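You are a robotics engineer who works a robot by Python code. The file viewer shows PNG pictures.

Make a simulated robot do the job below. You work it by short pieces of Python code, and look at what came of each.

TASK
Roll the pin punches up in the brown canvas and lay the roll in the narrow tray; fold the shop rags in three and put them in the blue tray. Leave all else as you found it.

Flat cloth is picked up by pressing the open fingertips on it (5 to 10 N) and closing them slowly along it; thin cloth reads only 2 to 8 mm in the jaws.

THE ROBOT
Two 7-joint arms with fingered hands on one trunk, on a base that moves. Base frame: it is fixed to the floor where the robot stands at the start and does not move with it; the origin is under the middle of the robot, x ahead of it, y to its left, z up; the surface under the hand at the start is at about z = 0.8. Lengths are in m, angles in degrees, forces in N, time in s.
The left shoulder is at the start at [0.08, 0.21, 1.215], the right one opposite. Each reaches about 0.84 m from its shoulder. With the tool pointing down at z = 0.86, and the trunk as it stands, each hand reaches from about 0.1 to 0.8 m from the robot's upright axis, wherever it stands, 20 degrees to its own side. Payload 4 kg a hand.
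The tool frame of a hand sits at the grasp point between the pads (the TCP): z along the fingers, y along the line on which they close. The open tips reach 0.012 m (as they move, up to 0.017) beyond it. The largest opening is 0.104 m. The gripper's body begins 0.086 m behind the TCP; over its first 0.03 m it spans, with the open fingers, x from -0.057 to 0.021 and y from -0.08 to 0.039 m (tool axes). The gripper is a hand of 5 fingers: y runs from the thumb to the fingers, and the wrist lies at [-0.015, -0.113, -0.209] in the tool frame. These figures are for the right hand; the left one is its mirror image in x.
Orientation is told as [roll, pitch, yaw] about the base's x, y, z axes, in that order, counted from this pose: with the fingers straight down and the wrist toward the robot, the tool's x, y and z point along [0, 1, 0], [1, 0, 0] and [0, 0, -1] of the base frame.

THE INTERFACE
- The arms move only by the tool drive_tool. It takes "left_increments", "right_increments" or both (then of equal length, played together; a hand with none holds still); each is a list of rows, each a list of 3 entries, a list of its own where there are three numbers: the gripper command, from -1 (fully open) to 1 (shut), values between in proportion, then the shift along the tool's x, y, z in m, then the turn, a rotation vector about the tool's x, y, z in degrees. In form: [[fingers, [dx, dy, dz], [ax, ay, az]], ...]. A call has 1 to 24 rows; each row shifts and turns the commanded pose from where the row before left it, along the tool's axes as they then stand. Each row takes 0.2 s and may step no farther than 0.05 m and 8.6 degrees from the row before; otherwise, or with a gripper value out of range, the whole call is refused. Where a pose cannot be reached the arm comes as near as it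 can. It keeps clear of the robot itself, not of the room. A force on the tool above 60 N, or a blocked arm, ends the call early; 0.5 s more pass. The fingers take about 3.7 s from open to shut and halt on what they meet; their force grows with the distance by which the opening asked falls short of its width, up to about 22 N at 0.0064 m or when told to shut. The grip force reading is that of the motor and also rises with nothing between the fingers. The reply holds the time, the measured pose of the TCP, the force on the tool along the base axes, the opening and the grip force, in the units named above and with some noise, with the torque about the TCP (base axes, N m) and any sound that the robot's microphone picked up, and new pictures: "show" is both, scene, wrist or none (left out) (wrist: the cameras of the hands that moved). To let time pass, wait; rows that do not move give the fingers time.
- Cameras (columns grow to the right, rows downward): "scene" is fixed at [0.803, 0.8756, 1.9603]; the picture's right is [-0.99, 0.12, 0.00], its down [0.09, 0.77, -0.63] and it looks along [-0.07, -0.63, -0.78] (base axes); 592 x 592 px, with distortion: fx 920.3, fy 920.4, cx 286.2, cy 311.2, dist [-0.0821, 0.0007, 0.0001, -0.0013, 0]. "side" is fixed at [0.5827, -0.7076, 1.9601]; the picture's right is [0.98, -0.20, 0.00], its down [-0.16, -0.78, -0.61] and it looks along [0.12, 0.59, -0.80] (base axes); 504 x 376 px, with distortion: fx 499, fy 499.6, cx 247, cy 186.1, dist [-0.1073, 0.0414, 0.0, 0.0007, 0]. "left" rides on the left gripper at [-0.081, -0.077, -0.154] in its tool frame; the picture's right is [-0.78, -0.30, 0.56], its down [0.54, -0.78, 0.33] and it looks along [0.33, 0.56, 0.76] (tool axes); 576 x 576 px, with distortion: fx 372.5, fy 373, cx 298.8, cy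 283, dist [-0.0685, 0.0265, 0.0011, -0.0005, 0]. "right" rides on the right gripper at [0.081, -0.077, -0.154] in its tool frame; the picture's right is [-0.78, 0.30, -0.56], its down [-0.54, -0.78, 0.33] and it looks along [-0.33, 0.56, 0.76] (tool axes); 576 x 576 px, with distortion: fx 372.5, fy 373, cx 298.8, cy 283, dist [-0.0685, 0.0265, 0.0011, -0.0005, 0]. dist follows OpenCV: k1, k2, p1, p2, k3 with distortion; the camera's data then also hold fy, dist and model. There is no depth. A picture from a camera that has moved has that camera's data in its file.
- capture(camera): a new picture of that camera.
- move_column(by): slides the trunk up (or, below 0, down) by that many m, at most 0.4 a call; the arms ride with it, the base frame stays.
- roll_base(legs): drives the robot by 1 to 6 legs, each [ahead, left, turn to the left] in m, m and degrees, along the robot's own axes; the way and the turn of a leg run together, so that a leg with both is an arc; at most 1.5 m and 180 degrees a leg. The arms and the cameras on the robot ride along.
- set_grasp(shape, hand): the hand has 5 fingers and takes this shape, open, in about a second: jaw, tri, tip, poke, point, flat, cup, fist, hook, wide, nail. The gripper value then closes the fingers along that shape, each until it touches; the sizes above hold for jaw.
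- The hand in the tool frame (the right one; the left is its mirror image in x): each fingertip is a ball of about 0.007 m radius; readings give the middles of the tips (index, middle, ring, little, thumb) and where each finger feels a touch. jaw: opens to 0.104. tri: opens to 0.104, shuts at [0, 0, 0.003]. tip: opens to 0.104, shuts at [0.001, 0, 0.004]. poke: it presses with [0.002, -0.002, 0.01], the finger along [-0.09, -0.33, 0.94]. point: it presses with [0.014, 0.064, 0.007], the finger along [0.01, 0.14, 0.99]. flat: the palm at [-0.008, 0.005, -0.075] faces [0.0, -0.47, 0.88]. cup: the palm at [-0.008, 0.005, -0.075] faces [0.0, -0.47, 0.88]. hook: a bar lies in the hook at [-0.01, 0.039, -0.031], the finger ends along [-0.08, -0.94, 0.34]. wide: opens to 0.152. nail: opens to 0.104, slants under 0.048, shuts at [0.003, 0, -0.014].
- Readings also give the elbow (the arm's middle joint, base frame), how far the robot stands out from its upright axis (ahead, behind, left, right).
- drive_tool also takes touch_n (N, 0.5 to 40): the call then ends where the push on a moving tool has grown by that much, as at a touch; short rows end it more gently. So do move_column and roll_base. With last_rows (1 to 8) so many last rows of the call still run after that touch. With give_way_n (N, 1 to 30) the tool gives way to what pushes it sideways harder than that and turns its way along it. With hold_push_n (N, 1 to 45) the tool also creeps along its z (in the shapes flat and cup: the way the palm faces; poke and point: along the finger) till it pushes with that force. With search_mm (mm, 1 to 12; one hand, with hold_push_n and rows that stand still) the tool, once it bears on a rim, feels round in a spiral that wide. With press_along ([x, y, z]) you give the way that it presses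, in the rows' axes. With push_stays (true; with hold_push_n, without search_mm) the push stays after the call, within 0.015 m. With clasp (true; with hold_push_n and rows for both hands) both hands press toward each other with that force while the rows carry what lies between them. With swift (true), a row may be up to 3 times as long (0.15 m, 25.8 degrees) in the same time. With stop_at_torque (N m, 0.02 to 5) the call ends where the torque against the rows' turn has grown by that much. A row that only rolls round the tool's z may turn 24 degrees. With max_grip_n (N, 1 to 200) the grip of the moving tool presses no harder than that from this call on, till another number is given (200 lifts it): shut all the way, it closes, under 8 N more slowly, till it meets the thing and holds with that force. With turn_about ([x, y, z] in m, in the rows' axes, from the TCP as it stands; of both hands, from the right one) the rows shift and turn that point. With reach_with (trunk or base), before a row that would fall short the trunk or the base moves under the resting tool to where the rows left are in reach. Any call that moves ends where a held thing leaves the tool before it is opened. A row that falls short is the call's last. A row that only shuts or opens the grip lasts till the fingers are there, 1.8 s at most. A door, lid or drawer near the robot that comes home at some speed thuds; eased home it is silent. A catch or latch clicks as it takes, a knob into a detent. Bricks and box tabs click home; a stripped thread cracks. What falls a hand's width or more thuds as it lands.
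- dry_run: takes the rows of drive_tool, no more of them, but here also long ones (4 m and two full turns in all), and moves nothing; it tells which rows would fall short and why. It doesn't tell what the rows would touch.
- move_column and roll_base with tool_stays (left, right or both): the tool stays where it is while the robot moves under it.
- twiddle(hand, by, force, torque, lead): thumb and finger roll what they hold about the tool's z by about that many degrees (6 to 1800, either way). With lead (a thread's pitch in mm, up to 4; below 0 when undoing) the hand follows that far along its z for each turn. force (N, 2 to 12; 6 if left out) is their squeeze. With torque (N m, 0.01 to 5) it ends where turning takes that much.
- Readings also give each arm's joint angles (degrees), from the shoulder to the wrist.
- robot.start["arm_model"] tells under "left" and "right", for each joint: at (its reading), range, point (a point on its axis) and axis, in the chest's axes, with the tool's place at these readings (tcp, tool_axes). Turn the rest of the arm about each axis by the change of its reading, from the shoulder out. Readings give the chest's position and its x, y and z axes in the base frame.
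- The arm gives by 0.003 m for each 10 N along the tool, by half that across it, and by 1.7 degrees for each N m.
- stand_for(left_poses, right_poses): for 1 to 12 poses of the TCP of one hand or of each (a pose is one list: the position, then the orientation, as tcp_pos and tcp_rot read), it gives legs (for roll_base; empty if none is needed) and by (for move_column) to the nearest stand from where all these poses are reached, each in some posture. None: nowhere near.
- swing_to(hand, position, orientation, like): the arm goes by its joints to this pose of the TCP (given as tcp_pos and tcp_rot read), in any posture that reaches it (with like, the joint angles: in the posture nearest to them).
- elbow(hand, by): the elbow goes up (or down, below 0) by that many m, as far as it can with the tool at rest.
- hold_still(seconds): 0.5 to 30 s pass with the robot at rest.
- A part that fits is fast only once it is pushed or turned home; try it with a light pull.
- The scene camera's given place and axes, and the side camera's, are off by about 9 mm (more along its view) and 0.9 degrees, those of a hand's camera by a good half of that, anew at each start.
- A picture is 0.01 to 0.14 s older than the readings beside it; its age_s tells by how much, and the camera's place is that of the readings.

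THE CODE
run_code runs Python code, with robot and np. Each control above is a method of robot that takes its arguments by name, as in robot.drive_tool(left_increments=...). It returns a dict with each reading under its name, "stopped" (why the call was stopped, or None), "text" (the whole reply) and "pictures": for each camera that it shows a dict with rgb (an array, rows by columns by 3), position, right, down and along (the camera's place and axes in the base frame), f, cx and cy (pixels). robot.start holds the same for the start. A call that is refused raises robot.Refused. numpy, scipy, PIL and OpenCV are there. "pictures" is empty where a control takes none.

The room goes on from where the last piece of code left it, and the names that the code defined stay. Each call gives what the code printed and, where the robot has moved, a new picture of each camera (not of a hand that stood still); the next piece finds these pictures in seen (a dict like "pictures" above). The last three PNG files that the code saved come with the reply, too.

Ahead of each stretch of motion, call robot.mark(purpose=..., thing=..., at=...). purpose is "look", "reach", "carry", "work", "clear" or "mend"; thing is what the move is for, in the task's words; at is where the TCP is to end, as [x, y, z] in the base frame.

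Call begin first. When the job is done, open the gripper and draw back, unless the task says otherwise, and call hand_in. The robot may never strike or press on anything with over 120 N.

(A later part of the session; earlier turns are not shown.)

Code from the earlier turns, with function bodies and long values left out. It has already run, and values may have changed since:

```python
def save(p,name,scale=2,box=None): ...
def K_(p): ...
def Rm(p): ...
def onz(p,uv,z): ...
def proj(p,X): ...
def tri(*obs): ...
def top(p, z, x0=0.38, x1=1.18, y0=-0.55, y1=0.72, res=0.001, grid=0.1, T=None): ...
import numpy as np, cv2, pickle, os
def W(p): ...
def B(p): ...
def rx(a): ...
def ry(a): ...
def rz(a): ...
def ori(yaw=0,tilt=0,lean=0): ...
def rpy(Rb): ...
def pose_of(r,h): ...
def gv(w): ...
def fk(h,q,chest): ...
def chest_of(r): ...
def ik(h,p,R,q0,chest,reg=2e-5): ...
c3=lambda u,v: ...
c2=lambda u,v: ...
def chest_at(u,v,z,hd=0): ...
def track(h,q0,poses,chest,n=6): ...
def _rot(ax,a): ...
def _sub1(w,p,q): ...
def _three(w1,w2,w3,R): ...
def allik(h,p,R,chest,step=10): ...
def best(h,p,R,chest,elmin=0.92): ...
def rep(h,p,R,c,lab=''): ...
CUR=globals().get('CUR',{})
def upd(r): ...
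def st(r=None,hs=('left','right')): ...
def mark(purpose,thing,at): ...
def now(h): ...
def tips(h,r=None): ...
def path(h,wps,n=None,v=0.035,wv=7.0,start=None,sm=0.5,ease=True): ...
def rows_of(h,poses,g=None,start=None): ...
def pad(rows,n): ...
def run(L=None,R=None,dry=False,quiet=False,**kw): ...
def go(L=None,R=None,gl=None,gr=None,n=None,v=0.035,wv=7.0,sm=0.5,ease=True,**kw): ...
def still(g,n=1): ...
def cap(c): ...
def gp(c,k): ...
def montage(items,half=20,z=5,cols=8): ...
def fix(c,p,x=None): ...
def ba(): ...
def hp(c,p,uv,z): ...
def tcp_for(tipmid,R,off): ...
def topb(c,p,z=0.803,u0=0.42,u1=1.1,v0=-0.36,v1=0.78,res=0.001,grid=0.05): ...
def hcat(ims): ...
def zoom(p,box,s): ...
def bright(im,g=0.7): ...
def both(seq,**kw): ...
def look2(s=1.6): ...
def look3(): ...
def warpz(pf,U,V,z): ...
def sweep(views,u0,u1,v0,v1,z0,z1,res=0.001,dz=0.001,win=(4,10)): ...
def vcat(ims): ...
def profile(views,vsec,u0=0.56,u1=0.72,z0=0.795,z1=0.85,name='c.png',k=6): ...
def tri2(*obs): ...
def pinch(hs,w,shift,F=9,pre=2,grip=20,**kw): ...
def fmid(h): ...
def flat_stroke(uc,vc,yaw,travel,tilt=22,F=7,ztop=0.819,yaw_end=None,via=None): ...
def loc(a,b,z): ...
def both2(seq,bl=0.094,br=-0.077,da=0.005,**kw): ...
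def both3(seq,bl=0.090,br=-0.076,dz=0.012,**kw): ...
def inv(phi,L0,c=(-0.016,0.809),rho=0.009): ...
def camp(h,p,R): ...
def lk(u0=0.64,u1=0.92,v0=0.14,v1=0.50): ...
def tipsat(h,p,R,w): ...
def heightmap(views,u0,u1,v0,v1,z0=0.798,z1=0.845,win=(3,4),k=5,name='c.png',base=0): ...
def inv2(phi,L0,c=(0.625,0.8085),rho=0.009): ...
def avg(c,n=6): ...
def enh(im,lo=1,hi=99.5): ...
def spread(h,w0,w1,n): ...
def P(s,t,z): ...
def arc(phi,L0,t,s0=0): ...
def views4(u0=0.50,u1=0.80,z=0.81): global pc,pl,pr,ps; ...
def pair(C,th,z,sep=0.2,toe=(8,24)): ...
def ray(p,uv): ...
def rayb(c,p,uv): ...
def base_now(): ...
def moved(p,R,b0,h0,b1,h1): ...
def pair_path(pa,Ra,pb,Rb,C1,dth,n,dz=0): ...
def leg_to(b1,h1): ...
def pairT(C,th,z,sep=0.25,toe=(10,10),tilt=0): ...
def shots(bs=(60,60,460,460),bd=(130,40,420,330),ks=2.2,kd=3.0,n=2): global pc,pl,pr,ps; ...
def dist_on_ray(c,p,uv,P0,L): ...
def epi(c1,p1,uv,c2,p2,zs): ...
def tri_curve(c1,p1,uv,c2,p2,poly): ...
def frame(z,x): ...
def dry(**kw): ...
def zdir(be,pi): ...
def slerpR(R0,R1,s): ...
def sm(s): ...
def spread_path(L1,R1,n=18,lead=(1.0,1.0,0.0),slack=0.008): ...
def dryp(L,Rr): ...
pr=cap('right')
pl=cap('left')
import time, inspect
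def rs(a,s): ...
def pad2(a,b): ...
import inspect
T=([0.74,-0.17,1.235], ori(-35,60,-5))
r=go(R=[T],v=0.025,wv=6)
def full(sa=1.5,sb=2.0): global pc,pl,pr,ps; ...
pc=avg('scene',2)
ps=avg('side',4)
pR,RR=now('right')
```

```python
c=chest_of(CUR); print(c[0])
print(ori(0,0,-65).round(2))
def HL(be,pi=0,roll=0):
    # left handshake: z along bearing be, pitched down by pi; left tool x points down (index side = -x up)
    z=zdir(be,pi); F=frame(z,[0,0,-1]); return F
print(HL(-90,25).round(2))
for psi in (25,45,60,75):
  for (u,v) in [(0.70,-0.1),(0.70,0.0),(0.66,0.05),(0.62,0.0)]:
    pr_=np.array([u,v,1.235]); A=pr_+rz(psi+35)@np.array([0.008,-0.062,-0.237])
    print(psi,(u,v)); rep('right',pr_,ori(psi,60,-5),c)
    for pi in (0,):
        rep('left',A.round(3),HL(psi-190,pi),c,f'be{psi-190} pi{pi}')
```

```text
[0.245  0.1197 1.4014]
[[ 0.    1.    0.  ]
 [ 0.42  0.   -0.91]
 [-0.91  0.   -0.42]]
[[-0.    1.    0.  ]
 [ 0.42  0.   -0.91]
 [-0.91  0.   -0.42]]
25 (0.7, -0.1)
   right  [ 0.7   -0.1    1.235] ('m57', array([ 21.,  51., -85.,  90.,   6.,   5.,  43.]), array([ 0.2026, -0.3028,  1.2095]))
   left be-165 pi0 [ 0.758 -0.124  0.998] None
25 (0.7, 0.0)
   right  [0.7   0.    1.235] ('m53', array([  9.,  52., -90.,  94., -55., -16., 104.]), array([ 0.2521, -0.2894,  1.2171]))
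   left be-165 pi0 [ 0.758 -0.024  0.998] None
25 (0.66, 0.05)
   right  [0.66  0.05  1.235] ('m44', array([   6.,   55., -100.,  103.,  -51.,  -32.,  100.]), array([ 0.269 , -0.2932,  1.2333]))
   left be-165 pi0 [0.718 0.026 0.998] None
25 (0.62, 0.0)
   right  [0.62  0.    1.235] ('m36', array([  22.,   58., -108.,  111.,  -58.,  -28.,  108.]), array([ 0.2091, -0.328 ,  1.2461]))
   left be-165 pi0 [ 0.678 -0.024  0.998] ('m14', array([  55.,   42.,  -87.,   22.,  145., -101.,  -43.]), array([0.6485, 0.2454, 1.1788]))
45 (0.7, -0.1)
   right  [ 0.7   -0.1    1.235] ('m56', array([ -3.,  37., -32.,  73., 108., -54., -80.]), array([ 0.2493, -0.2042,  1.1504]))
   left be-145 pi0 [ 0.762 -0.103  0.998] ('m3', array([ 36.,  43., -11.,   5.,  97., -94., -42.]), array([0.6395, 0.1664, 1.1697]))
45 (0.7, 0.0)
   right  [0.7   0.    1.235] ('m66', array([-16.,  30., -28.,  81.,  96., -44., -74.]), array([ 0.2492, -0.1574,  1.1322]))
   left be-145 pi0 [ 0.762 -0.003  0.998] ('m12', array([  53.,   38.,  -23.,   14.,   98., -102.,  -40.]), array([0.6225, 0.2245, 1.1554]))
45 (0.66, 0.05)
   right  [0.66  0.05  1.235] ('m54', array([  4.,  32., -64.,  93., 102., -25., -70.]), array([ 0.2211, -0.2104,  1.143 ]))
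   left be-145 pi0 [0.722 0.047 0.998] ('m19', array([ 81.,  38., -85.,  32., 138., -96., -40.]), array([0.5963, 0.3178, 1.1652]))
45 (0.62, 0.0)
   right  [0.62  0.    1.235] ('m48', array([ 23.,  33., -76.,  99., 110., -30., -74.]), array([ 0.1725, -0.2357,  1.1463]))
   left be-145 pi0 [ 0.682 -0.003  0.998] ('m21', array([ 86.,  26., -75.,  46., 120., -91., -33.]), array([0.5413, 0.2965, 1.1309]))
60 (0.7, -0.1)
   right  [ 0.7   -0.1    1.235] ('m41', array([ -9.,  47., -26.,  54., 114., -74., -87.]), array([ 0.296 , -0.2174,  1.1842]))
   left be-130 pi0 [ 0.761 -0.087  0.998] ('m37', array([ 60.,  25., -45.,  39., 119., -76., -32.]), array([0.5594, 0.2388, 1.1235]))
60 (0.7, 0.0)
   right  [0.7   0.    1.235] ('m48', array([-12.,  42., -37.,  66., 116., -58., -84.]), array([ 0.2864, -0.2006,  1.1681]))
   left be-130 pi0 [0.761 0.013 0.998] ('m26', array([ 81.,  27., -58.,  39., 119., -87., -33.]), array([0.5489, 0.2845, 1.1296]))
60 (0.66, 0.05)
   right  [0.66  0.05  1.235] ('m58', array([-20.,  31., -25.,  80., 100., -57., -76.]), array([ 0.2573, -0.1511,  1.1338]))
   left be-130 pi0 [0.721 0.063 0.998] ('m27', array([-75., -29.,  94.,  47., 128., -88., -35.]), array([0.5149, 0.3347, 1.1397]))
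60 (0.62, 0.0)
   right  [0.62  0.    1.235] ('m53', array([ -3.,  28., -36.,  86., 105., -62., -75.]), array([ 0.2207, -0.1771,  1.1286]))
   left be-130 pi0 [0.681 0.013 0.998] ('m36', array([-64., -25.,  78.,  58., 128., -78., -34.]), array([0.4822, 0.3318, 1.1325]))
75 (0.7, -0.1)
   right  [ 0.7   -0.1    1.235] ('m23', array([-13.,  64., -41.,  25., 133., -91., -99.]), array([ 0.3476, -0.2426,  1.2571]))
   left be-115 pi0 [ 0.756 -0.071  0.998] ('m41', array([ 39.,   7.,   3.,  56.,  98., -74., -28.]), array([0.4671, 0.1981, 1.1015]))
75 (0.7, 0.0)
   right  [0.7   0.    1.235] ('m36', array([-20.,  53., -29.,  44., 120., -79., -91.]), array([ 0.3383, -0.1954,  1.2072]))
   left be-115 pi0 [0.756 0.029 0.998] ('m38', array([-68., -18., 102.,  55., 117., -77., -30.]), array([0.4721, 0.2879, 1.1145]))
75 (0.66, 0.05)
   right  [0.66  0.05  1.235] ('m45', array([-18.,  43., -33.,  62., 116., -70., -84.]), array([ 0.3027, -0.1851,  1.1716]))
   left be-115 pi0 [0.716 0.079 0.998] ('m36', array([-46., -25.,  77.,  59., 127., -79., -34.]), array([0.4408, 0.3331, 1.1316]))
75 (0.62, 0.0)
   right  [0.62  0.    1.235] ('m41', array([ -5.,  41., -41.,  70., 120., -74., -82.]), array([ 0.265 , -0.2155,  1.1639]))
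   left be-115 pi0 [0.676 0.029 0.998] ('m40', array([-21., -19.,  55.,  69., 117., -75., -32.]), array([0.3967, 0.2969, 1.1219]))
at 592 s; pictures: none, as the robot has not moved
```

```python
TR=([0.64,0.0,1.235],ori(62,60,-5))
for pi in (0,10):
  for be in (-120,-128):
    TL=([0.755,0.09,1.015],HL(be,pi))
    print(be,pi,dry(L=[TL],R=[([0.67,-0.11,1.235],ori(14,60,-5)),TR],n=20))
    print('   approach',dry(L=[TL,([0.69,0.005,1.012],HL(be,pi))]))
TL=([0.755,0.09,1.015],HL(-128,5))
r=go(L=[TL],R=[([0.67,-0.11,1.235],ori(14,60,-5)),TR],n=20,dry=True); print(r['text'][:900])
```

```text
-120 0 OK
   approach OK
-128 0 OK
   approach OK
-120 10 OK
   approach OK
-128 10 OK
   approach OK
DRY: every row is in reach
left fingertips at the last pose, as now bent (base frame): [[0.771, -0.07, 1.021], [0.772, -0.069, 1.004], [0.777, -0.066, 0.988], [0.788, -0.058, 0.973], [0.74, -0.032, 1.015]]
right fingertips at the last pose, as now bent (base frame): [[0.625, -0.107, 1.234], [0.641, -0.12, 1.235], [0.65, -0.134, 1.235], [0.654, -0.153, 1.244], [0.631, -0.118, 1.229]]
every row is in reach
left fingertips at the last pose, as now bent (base frame): [[0.771, -0.07, 1.021], [0.772, -0.069, 1.004], [0.777, -0.066, 0.988], [0.788, -0.058, 0.973], [0.74, -0.032, 1.015]]
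right fingertips at the last pose, as now bent (base frame): [[0.625, -0.107, 1.234], [0.641, -0.12, 1.235], [0.65, -0.134, 1.235], [0.654, -0.153, 1.244], [0.631, -0.118, 1.229]]
at 597 s; pictures: scene, side
```

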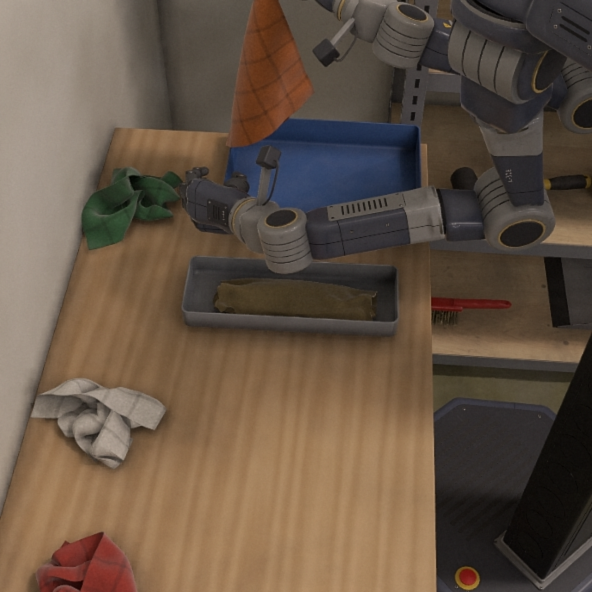

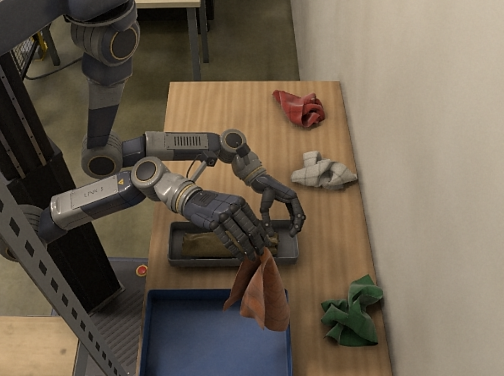

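```python
mark('reach','shop rag (orange)',TL[0])
r=go(L=[TL],R=[([0.67,-0.11,1.235],ori(14,60,-5)),TR],n=22); assert r['stopped'] is None
time.sleep(2); full()
```

```text
t 602.4 stopped stopped in row 16 (right hand): the arm was blocked (forearm on something outside); the commanded pose is now the measured one
  left p [0.7689 0.06   1.0098] lean,tilt,yaw [-78.7  -1.6 -25.9] F [-1.2  3.2 -2.9] w 0.034 gf 0.1 q [-70. -14. 121.  66.  94. -83. -22.] el [0.47 0.26 1.11]
  right p [ 0.6602 -0.0748  1.2351] lean,tilt,yaw [-3.6 60.5 28.4] F [-1.1 -0.3  2.9] w 0.0 gf 16.0 q [  27.   62. -101.   98.   68.   14.  -10.] el [ 0.19 -0.34  1.26]
  > stops so far: 2
  > stopped in row 16 (right hand): the arm was blocked (forearm on something outside); the commanded pose is now the measured one
Traceback (most recent call last):
  File "code208", line 2, in <module>
    r=go(L=[TL],R=[([0.67,-0.11,1.235],ori(14,60,-5)),TR],n=22); assert r['stopped'] is None
                                                                        ^^^^^^^^^^^^^^^^^^^^
AssertionError
at 603 s; hardest press of base, trunk or arm so far: 34 N; pictures: scene, right, left, side
```

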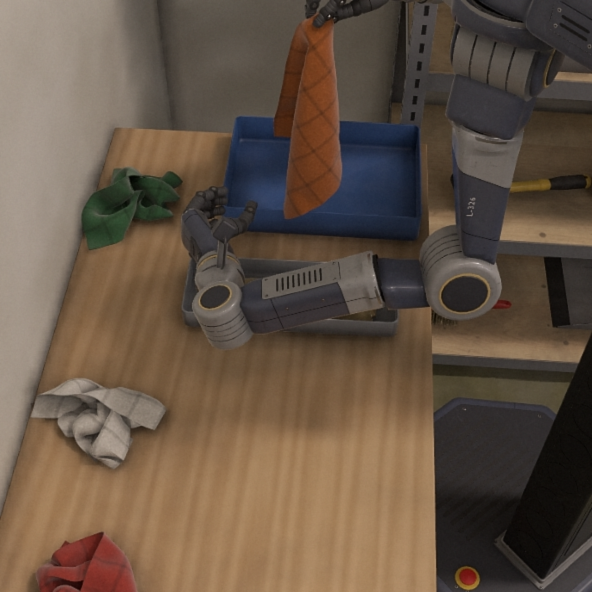

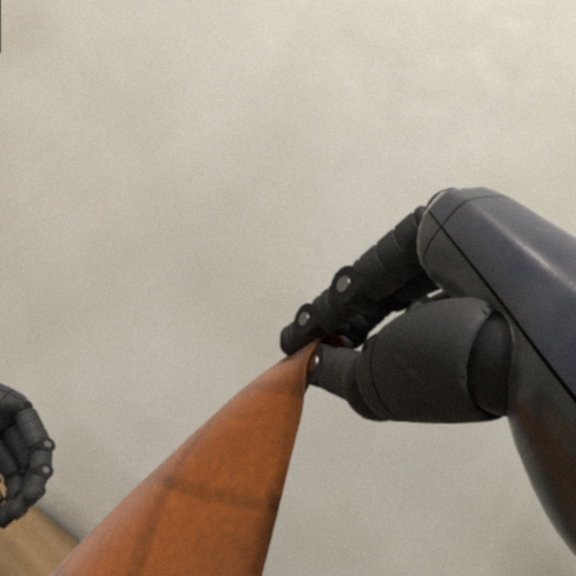

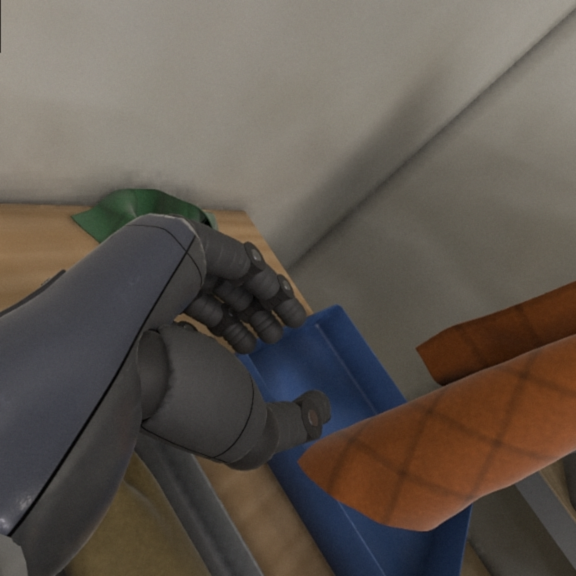

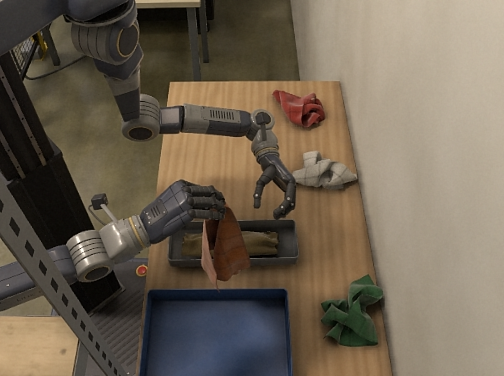

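```python
mark('mend','shop rag (orange)',now('right')[0])
r=upd(robot.elbow(hand='right',by=-0.14)); st(); print(r['text'][:300])
full()
```

```text
t 605.9 stopped None
  left p [0.7692 0.0605 1.0099] lean,tilt,yaw [-78.7  -1.6 -25.9] F [-1.2  3.3 -2.9] w 0.034 gf 0.2 q [-70. -14. 121.  66.  94. -83. -22.] el [0.47 0.26 1.11]
  right p [ 0.6601 -0.0744  1.2347] lean,tilt,yaw [-3.5 60.3 28.5] F [-3.1 -0.3  1.5] w 0.0 gf 15.7 q [ 28.  43. -85.  98. -54.  10.  96.] el [ 0.17 -0.28  1.18]
  > stops so far: 2
time_s: 605.9
left_tcp_pos: [0.7673, -0.0807, 1.0099]
left_tcp_rot: [-78.7, 1.6, -36.4]
left_wrist_force: [-0.6, 3.5, -2.9]
left_ft_torque: [-0.73, 0.32, 0.61]
left_gripper_width: 0.034
left_finger_force: 0.2
left_shape: jaw
left_fingertips: [[-0.006, 0.0248, 0.0036], [0.0105, 0.0238, 0.0042], [0.02
at 608 s; hardest press of base, trunk or arm so far: 34 N; pictures: scene, side, a.png, b.png
```

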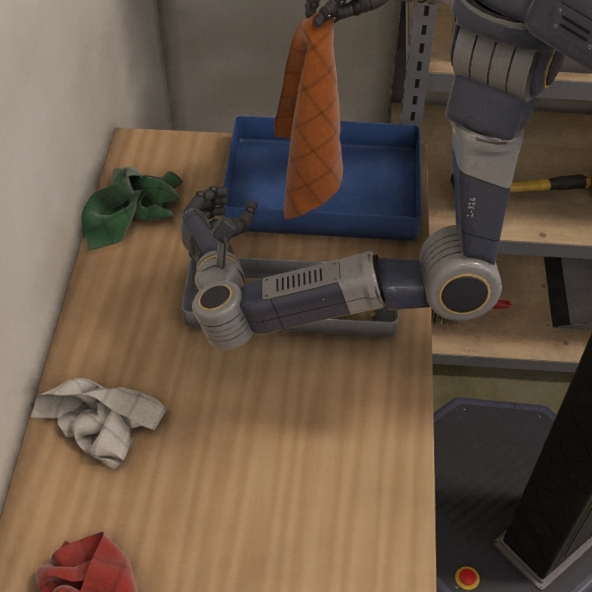

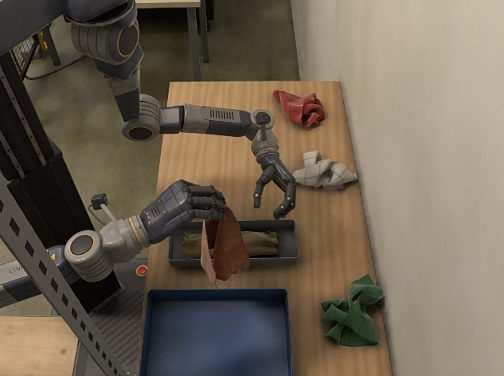

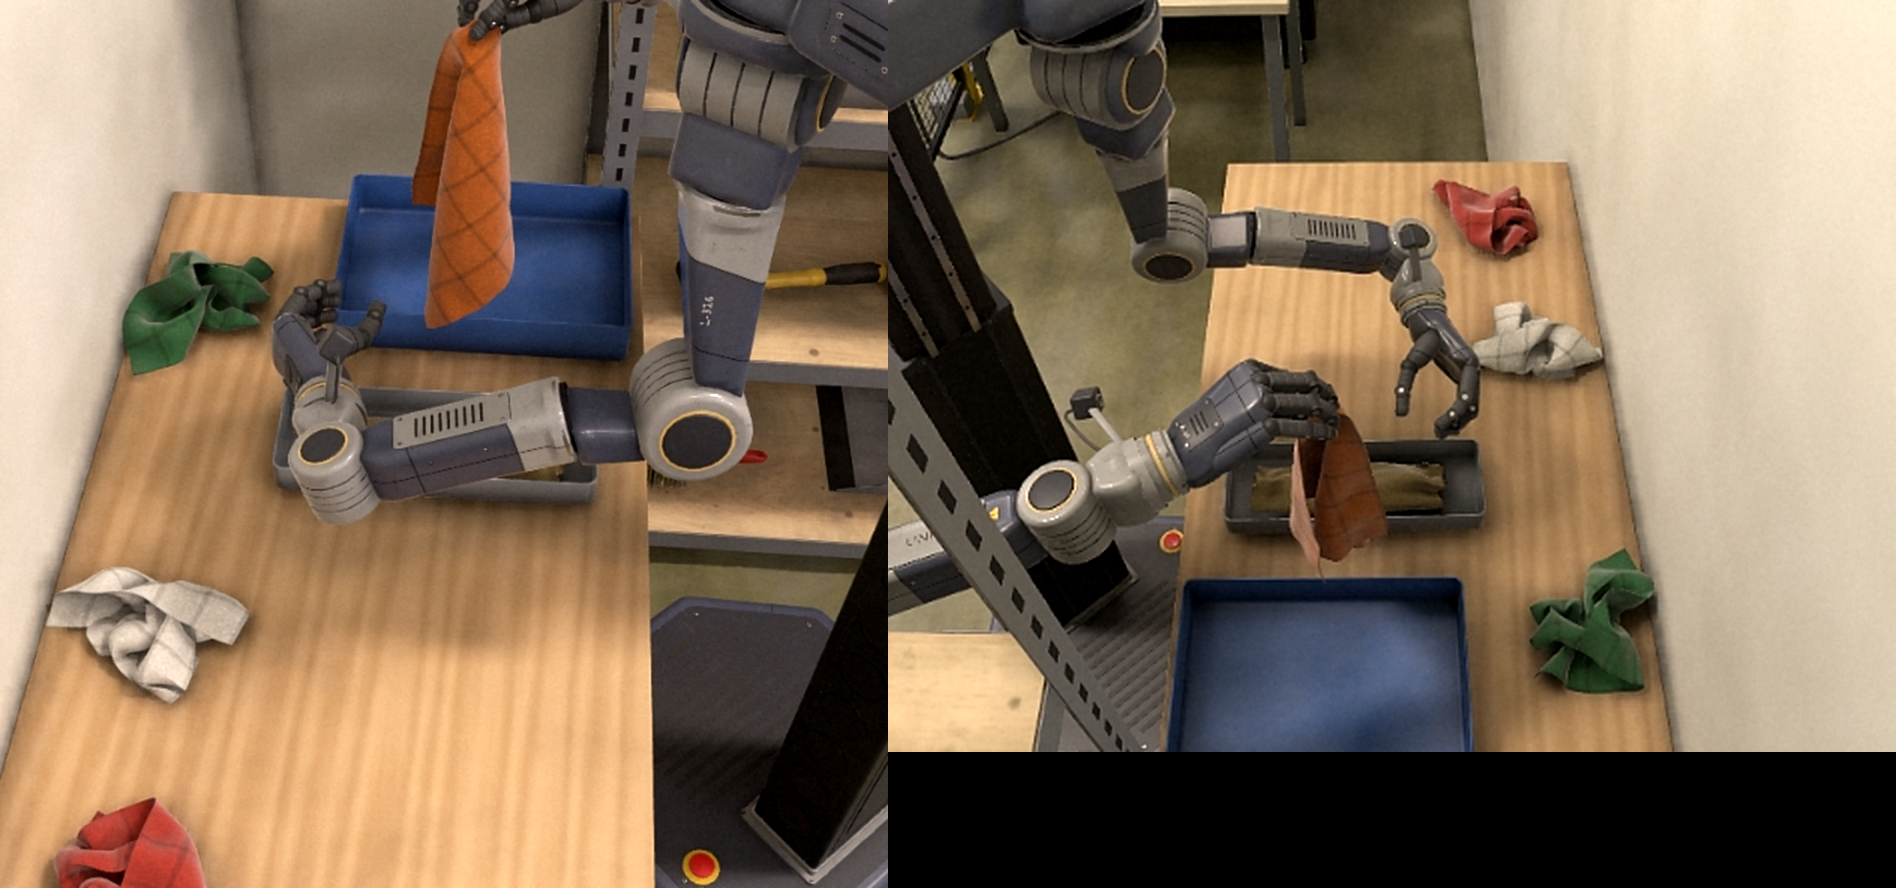

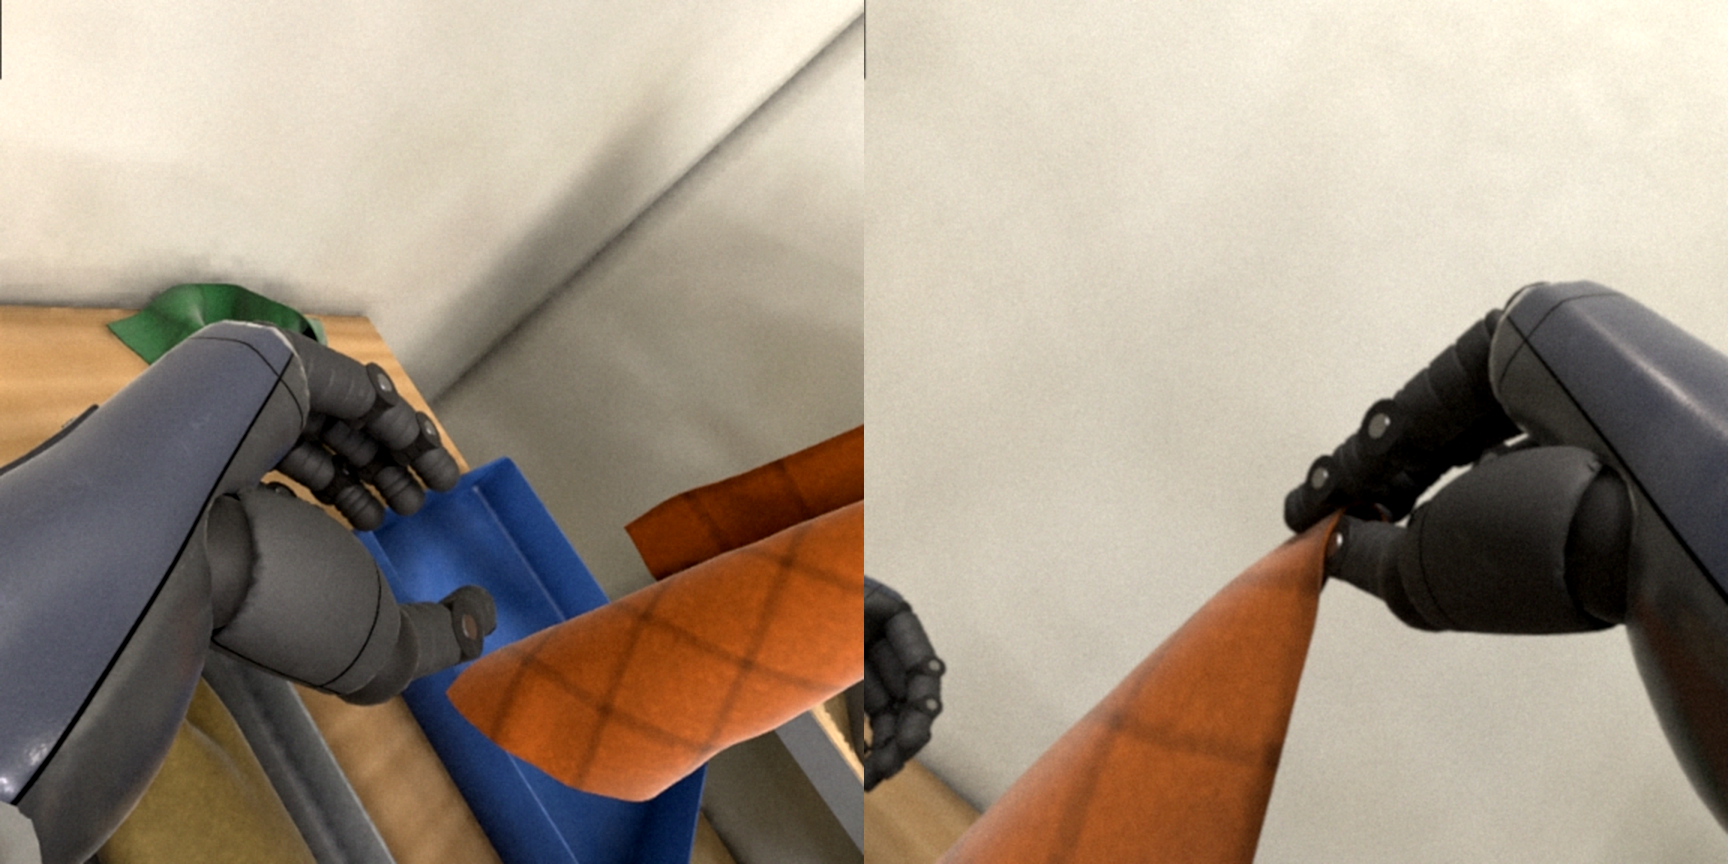

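```python
print(r['text'][-400:])
hcat([enh(zoom(pc,(255,0,365,230),4.3)),enh(zoom(ps,(185,190,275,300),8)),enh(zoom(pl,(400,270,576,420),4))]).save('c.png')
```

```text
308, 1.181]
right hand out of reach, approached as far as the arm can: row 1
trunk travel left (down, up): [-0.777, 0.063]
robot x, y, heading: [0.2591, 0.0779, -58.2]
stands out: [0.48, 0.27, 0.55, 0.39]
chest position: [0.2625, 0.073, 1.4016]
chest axes: [[0.5238, -0.8518, -0.0017], [0.8518, 0.5238, -0.0008], [0.0016, -0.001, 1.0]]
hardest press of base, trunk or arm so far: 34 N
stops so far: 2
at 608 s; hardest press of base, trunk or arm so far: 34 N; pictures: c.png
```

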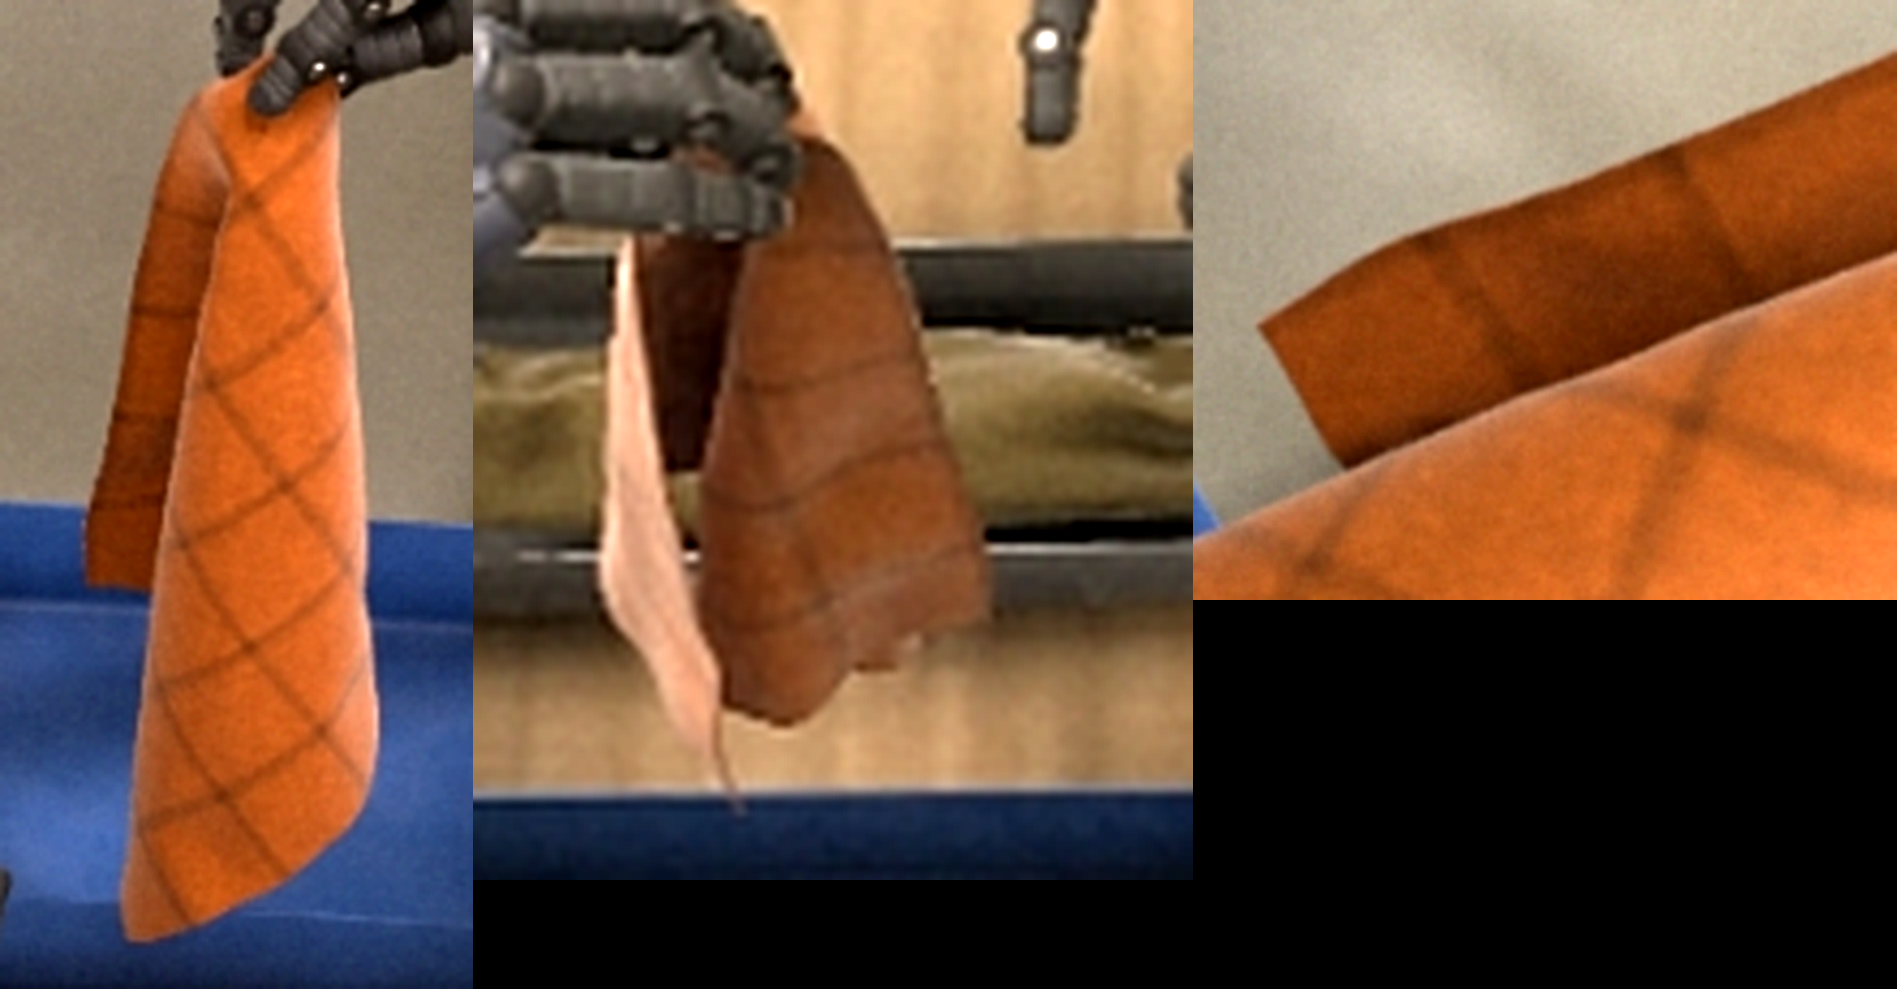

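```python
sc=lambda x,y:(255+x/4.3,y/4.3); sd=lambda x,y:(185+(x-473)/8,190+y/8); lf=lambda x,y:(400+(x-1193)/4,270+y/4)
A,e=tri2(('scene',pc,sc(87,583)),('side',ps,sd(985,618)),('left',pl,lf(1259,326))); print('A',A,e)
print('e1',tri2(('scene',pc,sc(90,513)),('side',ps,sd(985,535)),('left',pl,lf(1422,236))))
print('e2',tri2(('scene',pc,sc(114,416)),('side',ps,sd(948,440)),('left',pl,lf(1668,152))))
print('D',tri2(('scene',pc,sc(125,935)),('left',pl,(298,461))))
def onz(c,p,uv,z):
    o,d=rayb(c,p,uv); return o+d*(z-o[2])/d[2]
for uv in [(920,635),(850,665),(790,722),(725,705)]: print(uv,[onz('side',ps,sd(*uv),z).round(3) for z in (0.995,0.985,0.975)])
print(now('right')[0])
```

```text
A [ 0.7219 -0.0934  1.0041] [0.0015, 0.0007, 0.0015]
e1 (array([ 0.721 , -0.0888,  1.0427]), [0.0014, 0.0014, 0.0001])
e2 (array([ 0.7118, -0.0866,  1.0883]), [0.0012, 0.001, 0.0003])
D (array([ 0.7033, -0.0256,  0.8902]), [0.0015, 0.0015])
Traceback (most recent call last):
  File "code211", line 8, in <module>
    for uv in [(920,635),(850,665),(790,722),(725,705)]: print(uv,[onz('side',ps,sd(*uv),z).round(3) for z in (0.995,0.985,0.975)])
                                                                   ~~~^^^^^^^^^^^^^^^^^^^^^
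  File "code211", line 7, in onz
    o,d=rayb(c,p,uv); return o+d*(z-o[2])/d[2]
        ~~~~^^^^^^^^
  File "code167", line 10, in rayb
    a=hp(c,p,uv,0.80); b=hp(c,p,uv,0.90); return b,(a-b)/np.linalg.norm(a-b)
  File "code18", line 5, in hp
    def hp(c,p,uv,z): return B(onz(fix(c,p),uv,z))
                               ~~~^^^^^^^^^^^^^^^
TypeError: onz() missing 1 required positional argument: 'z'
at 608 s; hardest press of base, trunk or arm so far: 34 N; pictures: none, as the robot has not moved
```

```python
x=ray(fix('side',ps),(200,200)); print(x)
if isinstance(x,tuple):
    def onz(p,uv,z):
        o,d=ray(p,uv); return o+d*(z-o[2])/d[2]
else:
    def onz(p,uv,z):
        d=ray(p,uv); o=np.array(p['position']); return o+d*(z-o[2])/d[2]
print(hp('side',ps,sd(985,618),1.004))
for uv in [(920,635),(850,665),(790,722),(725,705)]: print(uv,[hp('side',ps,sd(*uv),z).round(3) for z in (1.0,0.99,0.98)])
print('left view, bottom edge',[hp('left',pl,lf(1346,467),z).round(3) for z in (1.005,1.0,0.995)])
```

```text
(array([ 0.5808, -0.7228,  1.9709]), array([ 0.0304,  0.5858, -0.8099]))
[ 0.7224 -0.0928  1.004 ]
(920, 635) [array([ 0.705, -0.095,  1.   ]), array([ 0.705, -0.09 ,  0.99 ]), array([ 0.705, -0.085,  0.98 ])]
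(850, 665) [array([ 0.686, -0.104,  1.   ]), array([ 0.685, -0.099,  0.99 ]), array([ 0.685, -0.094,  0.98 ])]
(790, 722) [array([ 0.669, -0.121,  1.   ]), array([ 0.669, -0.116,  0.99 ]), array([ 0.669, -0.111,  0.98 ])]
(725, 705) [array([ 0.652, -0.115,  1.   ]), array([ 0.651, -0.11 ,  0.99 ]), array([ 0.651, -0.105,  0.98 ])]
left view, bottom edge [array([ 0.691, -0.081,  1.005]), array([ 0.688, -0.093,  1.   ]), array([ 0.685, -0.106,  0.995])]
at 608 s; hardest press of base, trunk or arm so far: 34 N; pictures: none, as the robot has not moved
```

```python
TRs=[([0.64,0.02,1.235],ori(31,60,-4)),([0.62,0.06,1.235],ori(45,60,-4))]
TLs=[([0.765,0.10,1.015],HL(-128,6)),([0.731,0.098,1.021],HL(-140,0))]
d=dry(L=TLs,R=TRs,n=14); print(d)
print(dry(L=TLs+[([0.672,0.048,1.021],HL(-140,0))]))
if d=='OK':
    mark('reach','shop rag (orange)',TLs[-1][0])
    r=go(L=TLs,R=TRs,n=14); assert r['stopped'] is None
    time.sleep(2); full()
```

```text
OK
OK
t 614.8 stopped None
  left p [0.7311 0.0973 1.021 ] lean,tilt,yaw [-89.9   0.4 -49.8] F [ 2.2  5.3 -3.5] w 0.034 gf 0.0 q [ -88.  -32.  117.   40.  115. -103.  -31.] el [0.55 0.32 1.14]
  right p [0.6206 0.0605 1.2351] lean,tilt,yaw [-3.8 60.2 44.7] F [-1.2 -2.5 -0.2] w 0.0 gf 16.7 q [ 18.  43. -89. 101. -55.  10.  98.] el [ 0.21 -0.27  1.18]
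  > stops so far: 2
at 619 s; hardest press of base, trunk or arm so far: 34 N; pictures: scene, right, left, side, a.png, b.png
```

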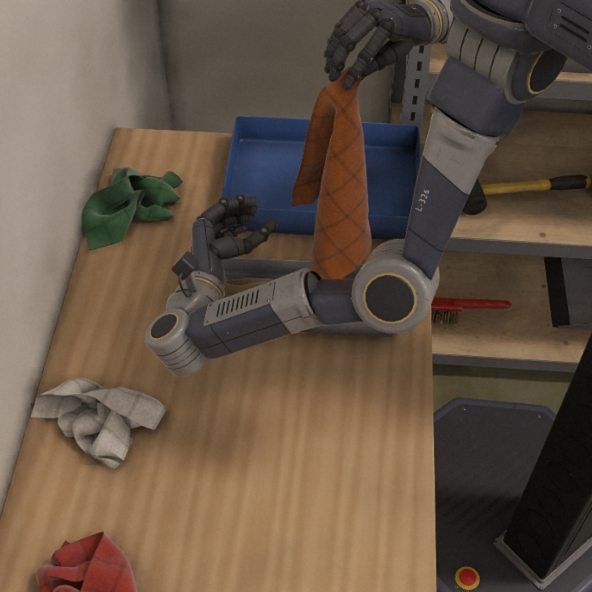

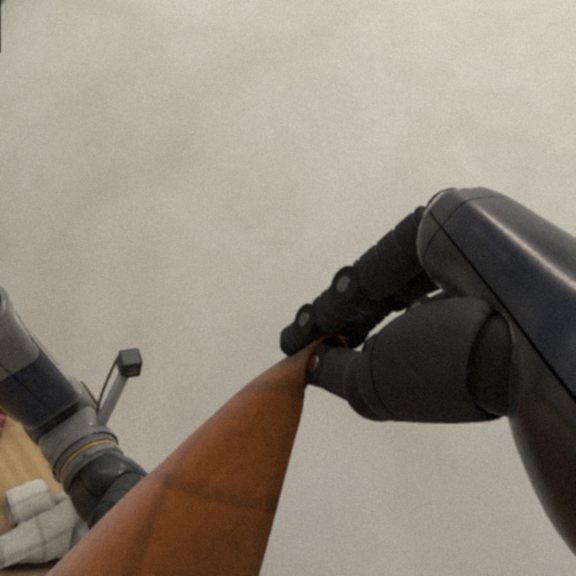

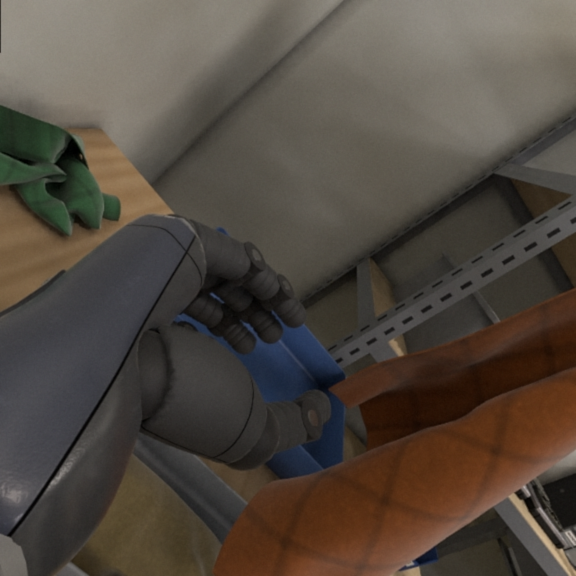

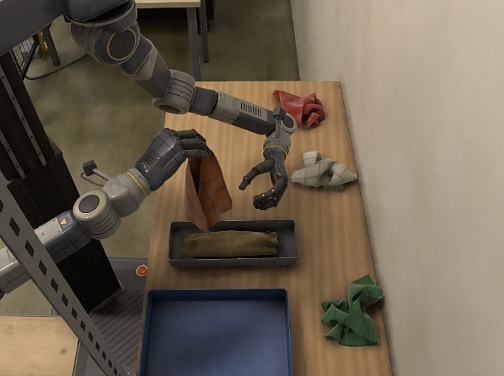

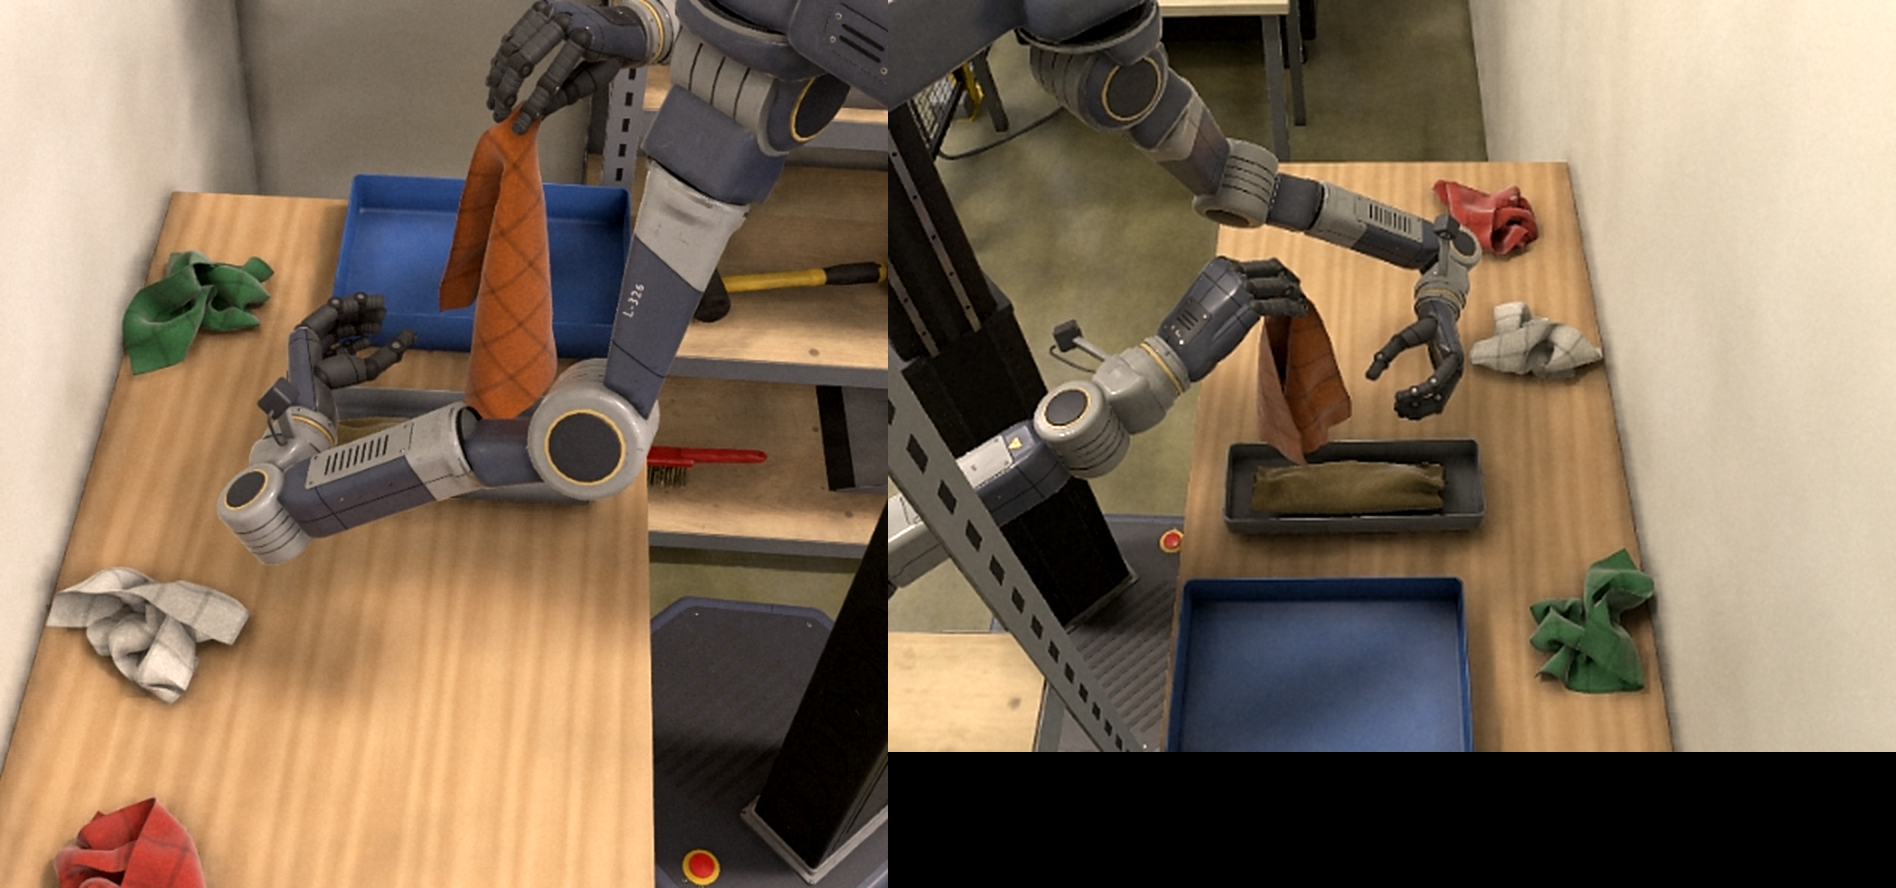

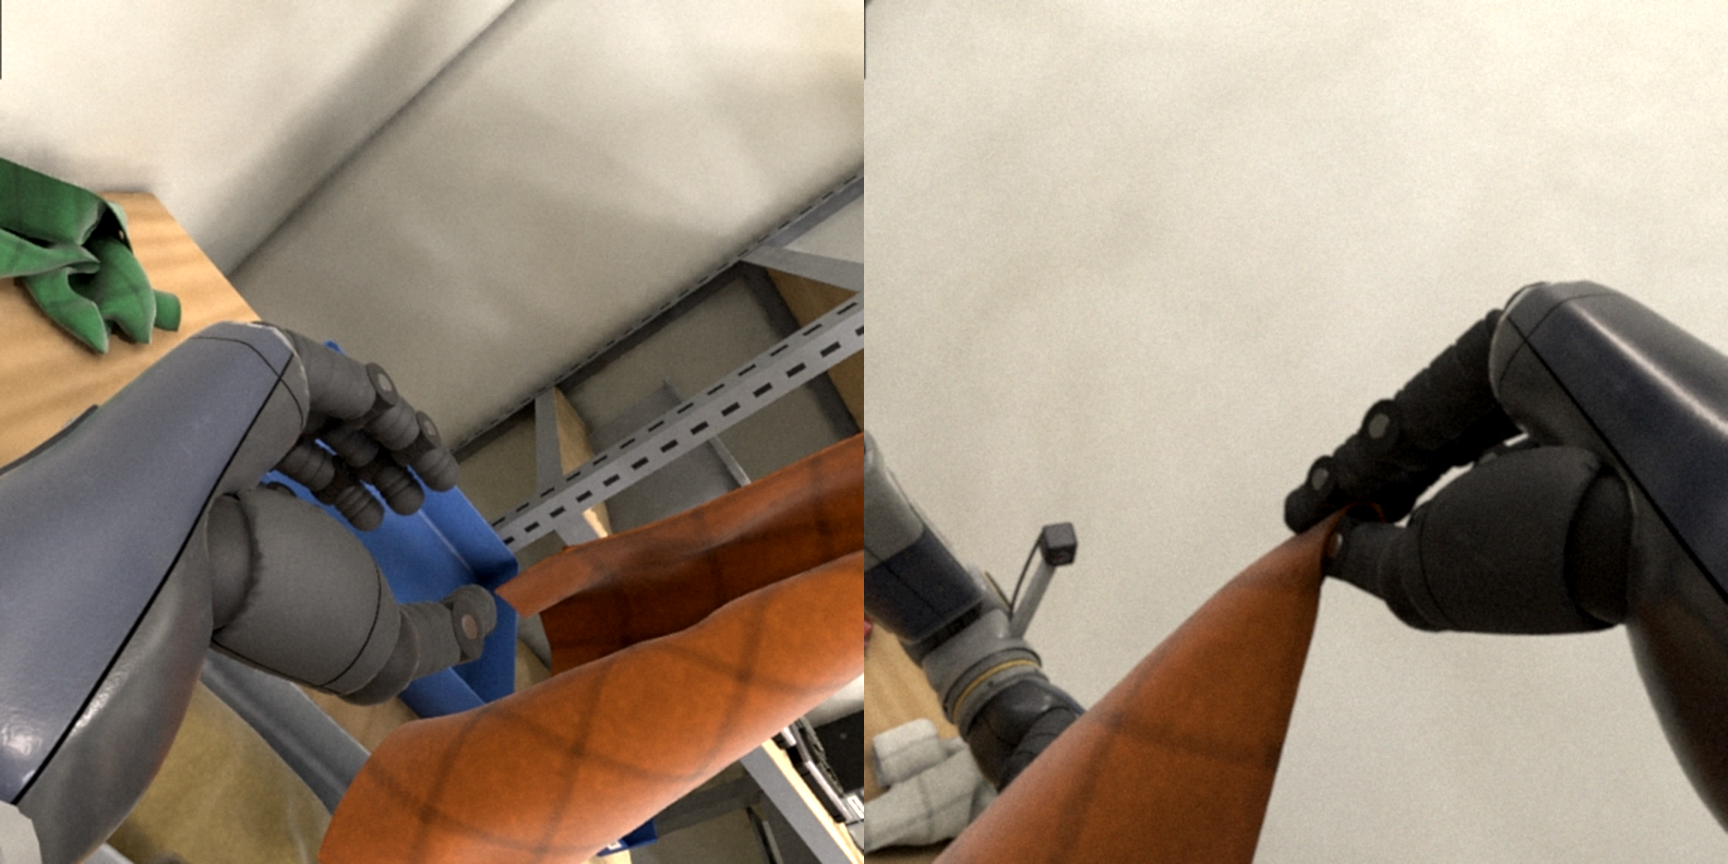

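```python
def intool(h,X):
    p,R=now(h); return R.T@(np.array(X)-p)
A,e=tri2(('scene',pc,(292.7,206.7)),('side',ps,(231,207.5)),('left',pl,(330,393.3))); print('A',A,e,intool('left',A))
A2,e=tri2(('scene',pc,(312,203.5)),('left',pl,(349,410))); print('A2',A2,e,intool('left',A2))
hcat([enh(zoom(pc,(270,120,350,230),7)),enh(zoom(ps,(180,150,260,240),8)),enh(zoom(pl,(290,330,440,450),4))]).save('c.png')
```

```text
A [0.6846 0.0641 1.0059] [0.0013, 0.0004, 0.0012] [ 0.0149 -0.0048  0.057 ]
A2 [0.6564 0.0479 0.9992] [0.0007, 0.0007] [ 0.0216 -0.0107  0.0889]
at 619 s; hardest press of base, trunk or arm so far: 34 N; pictures: c.png
```

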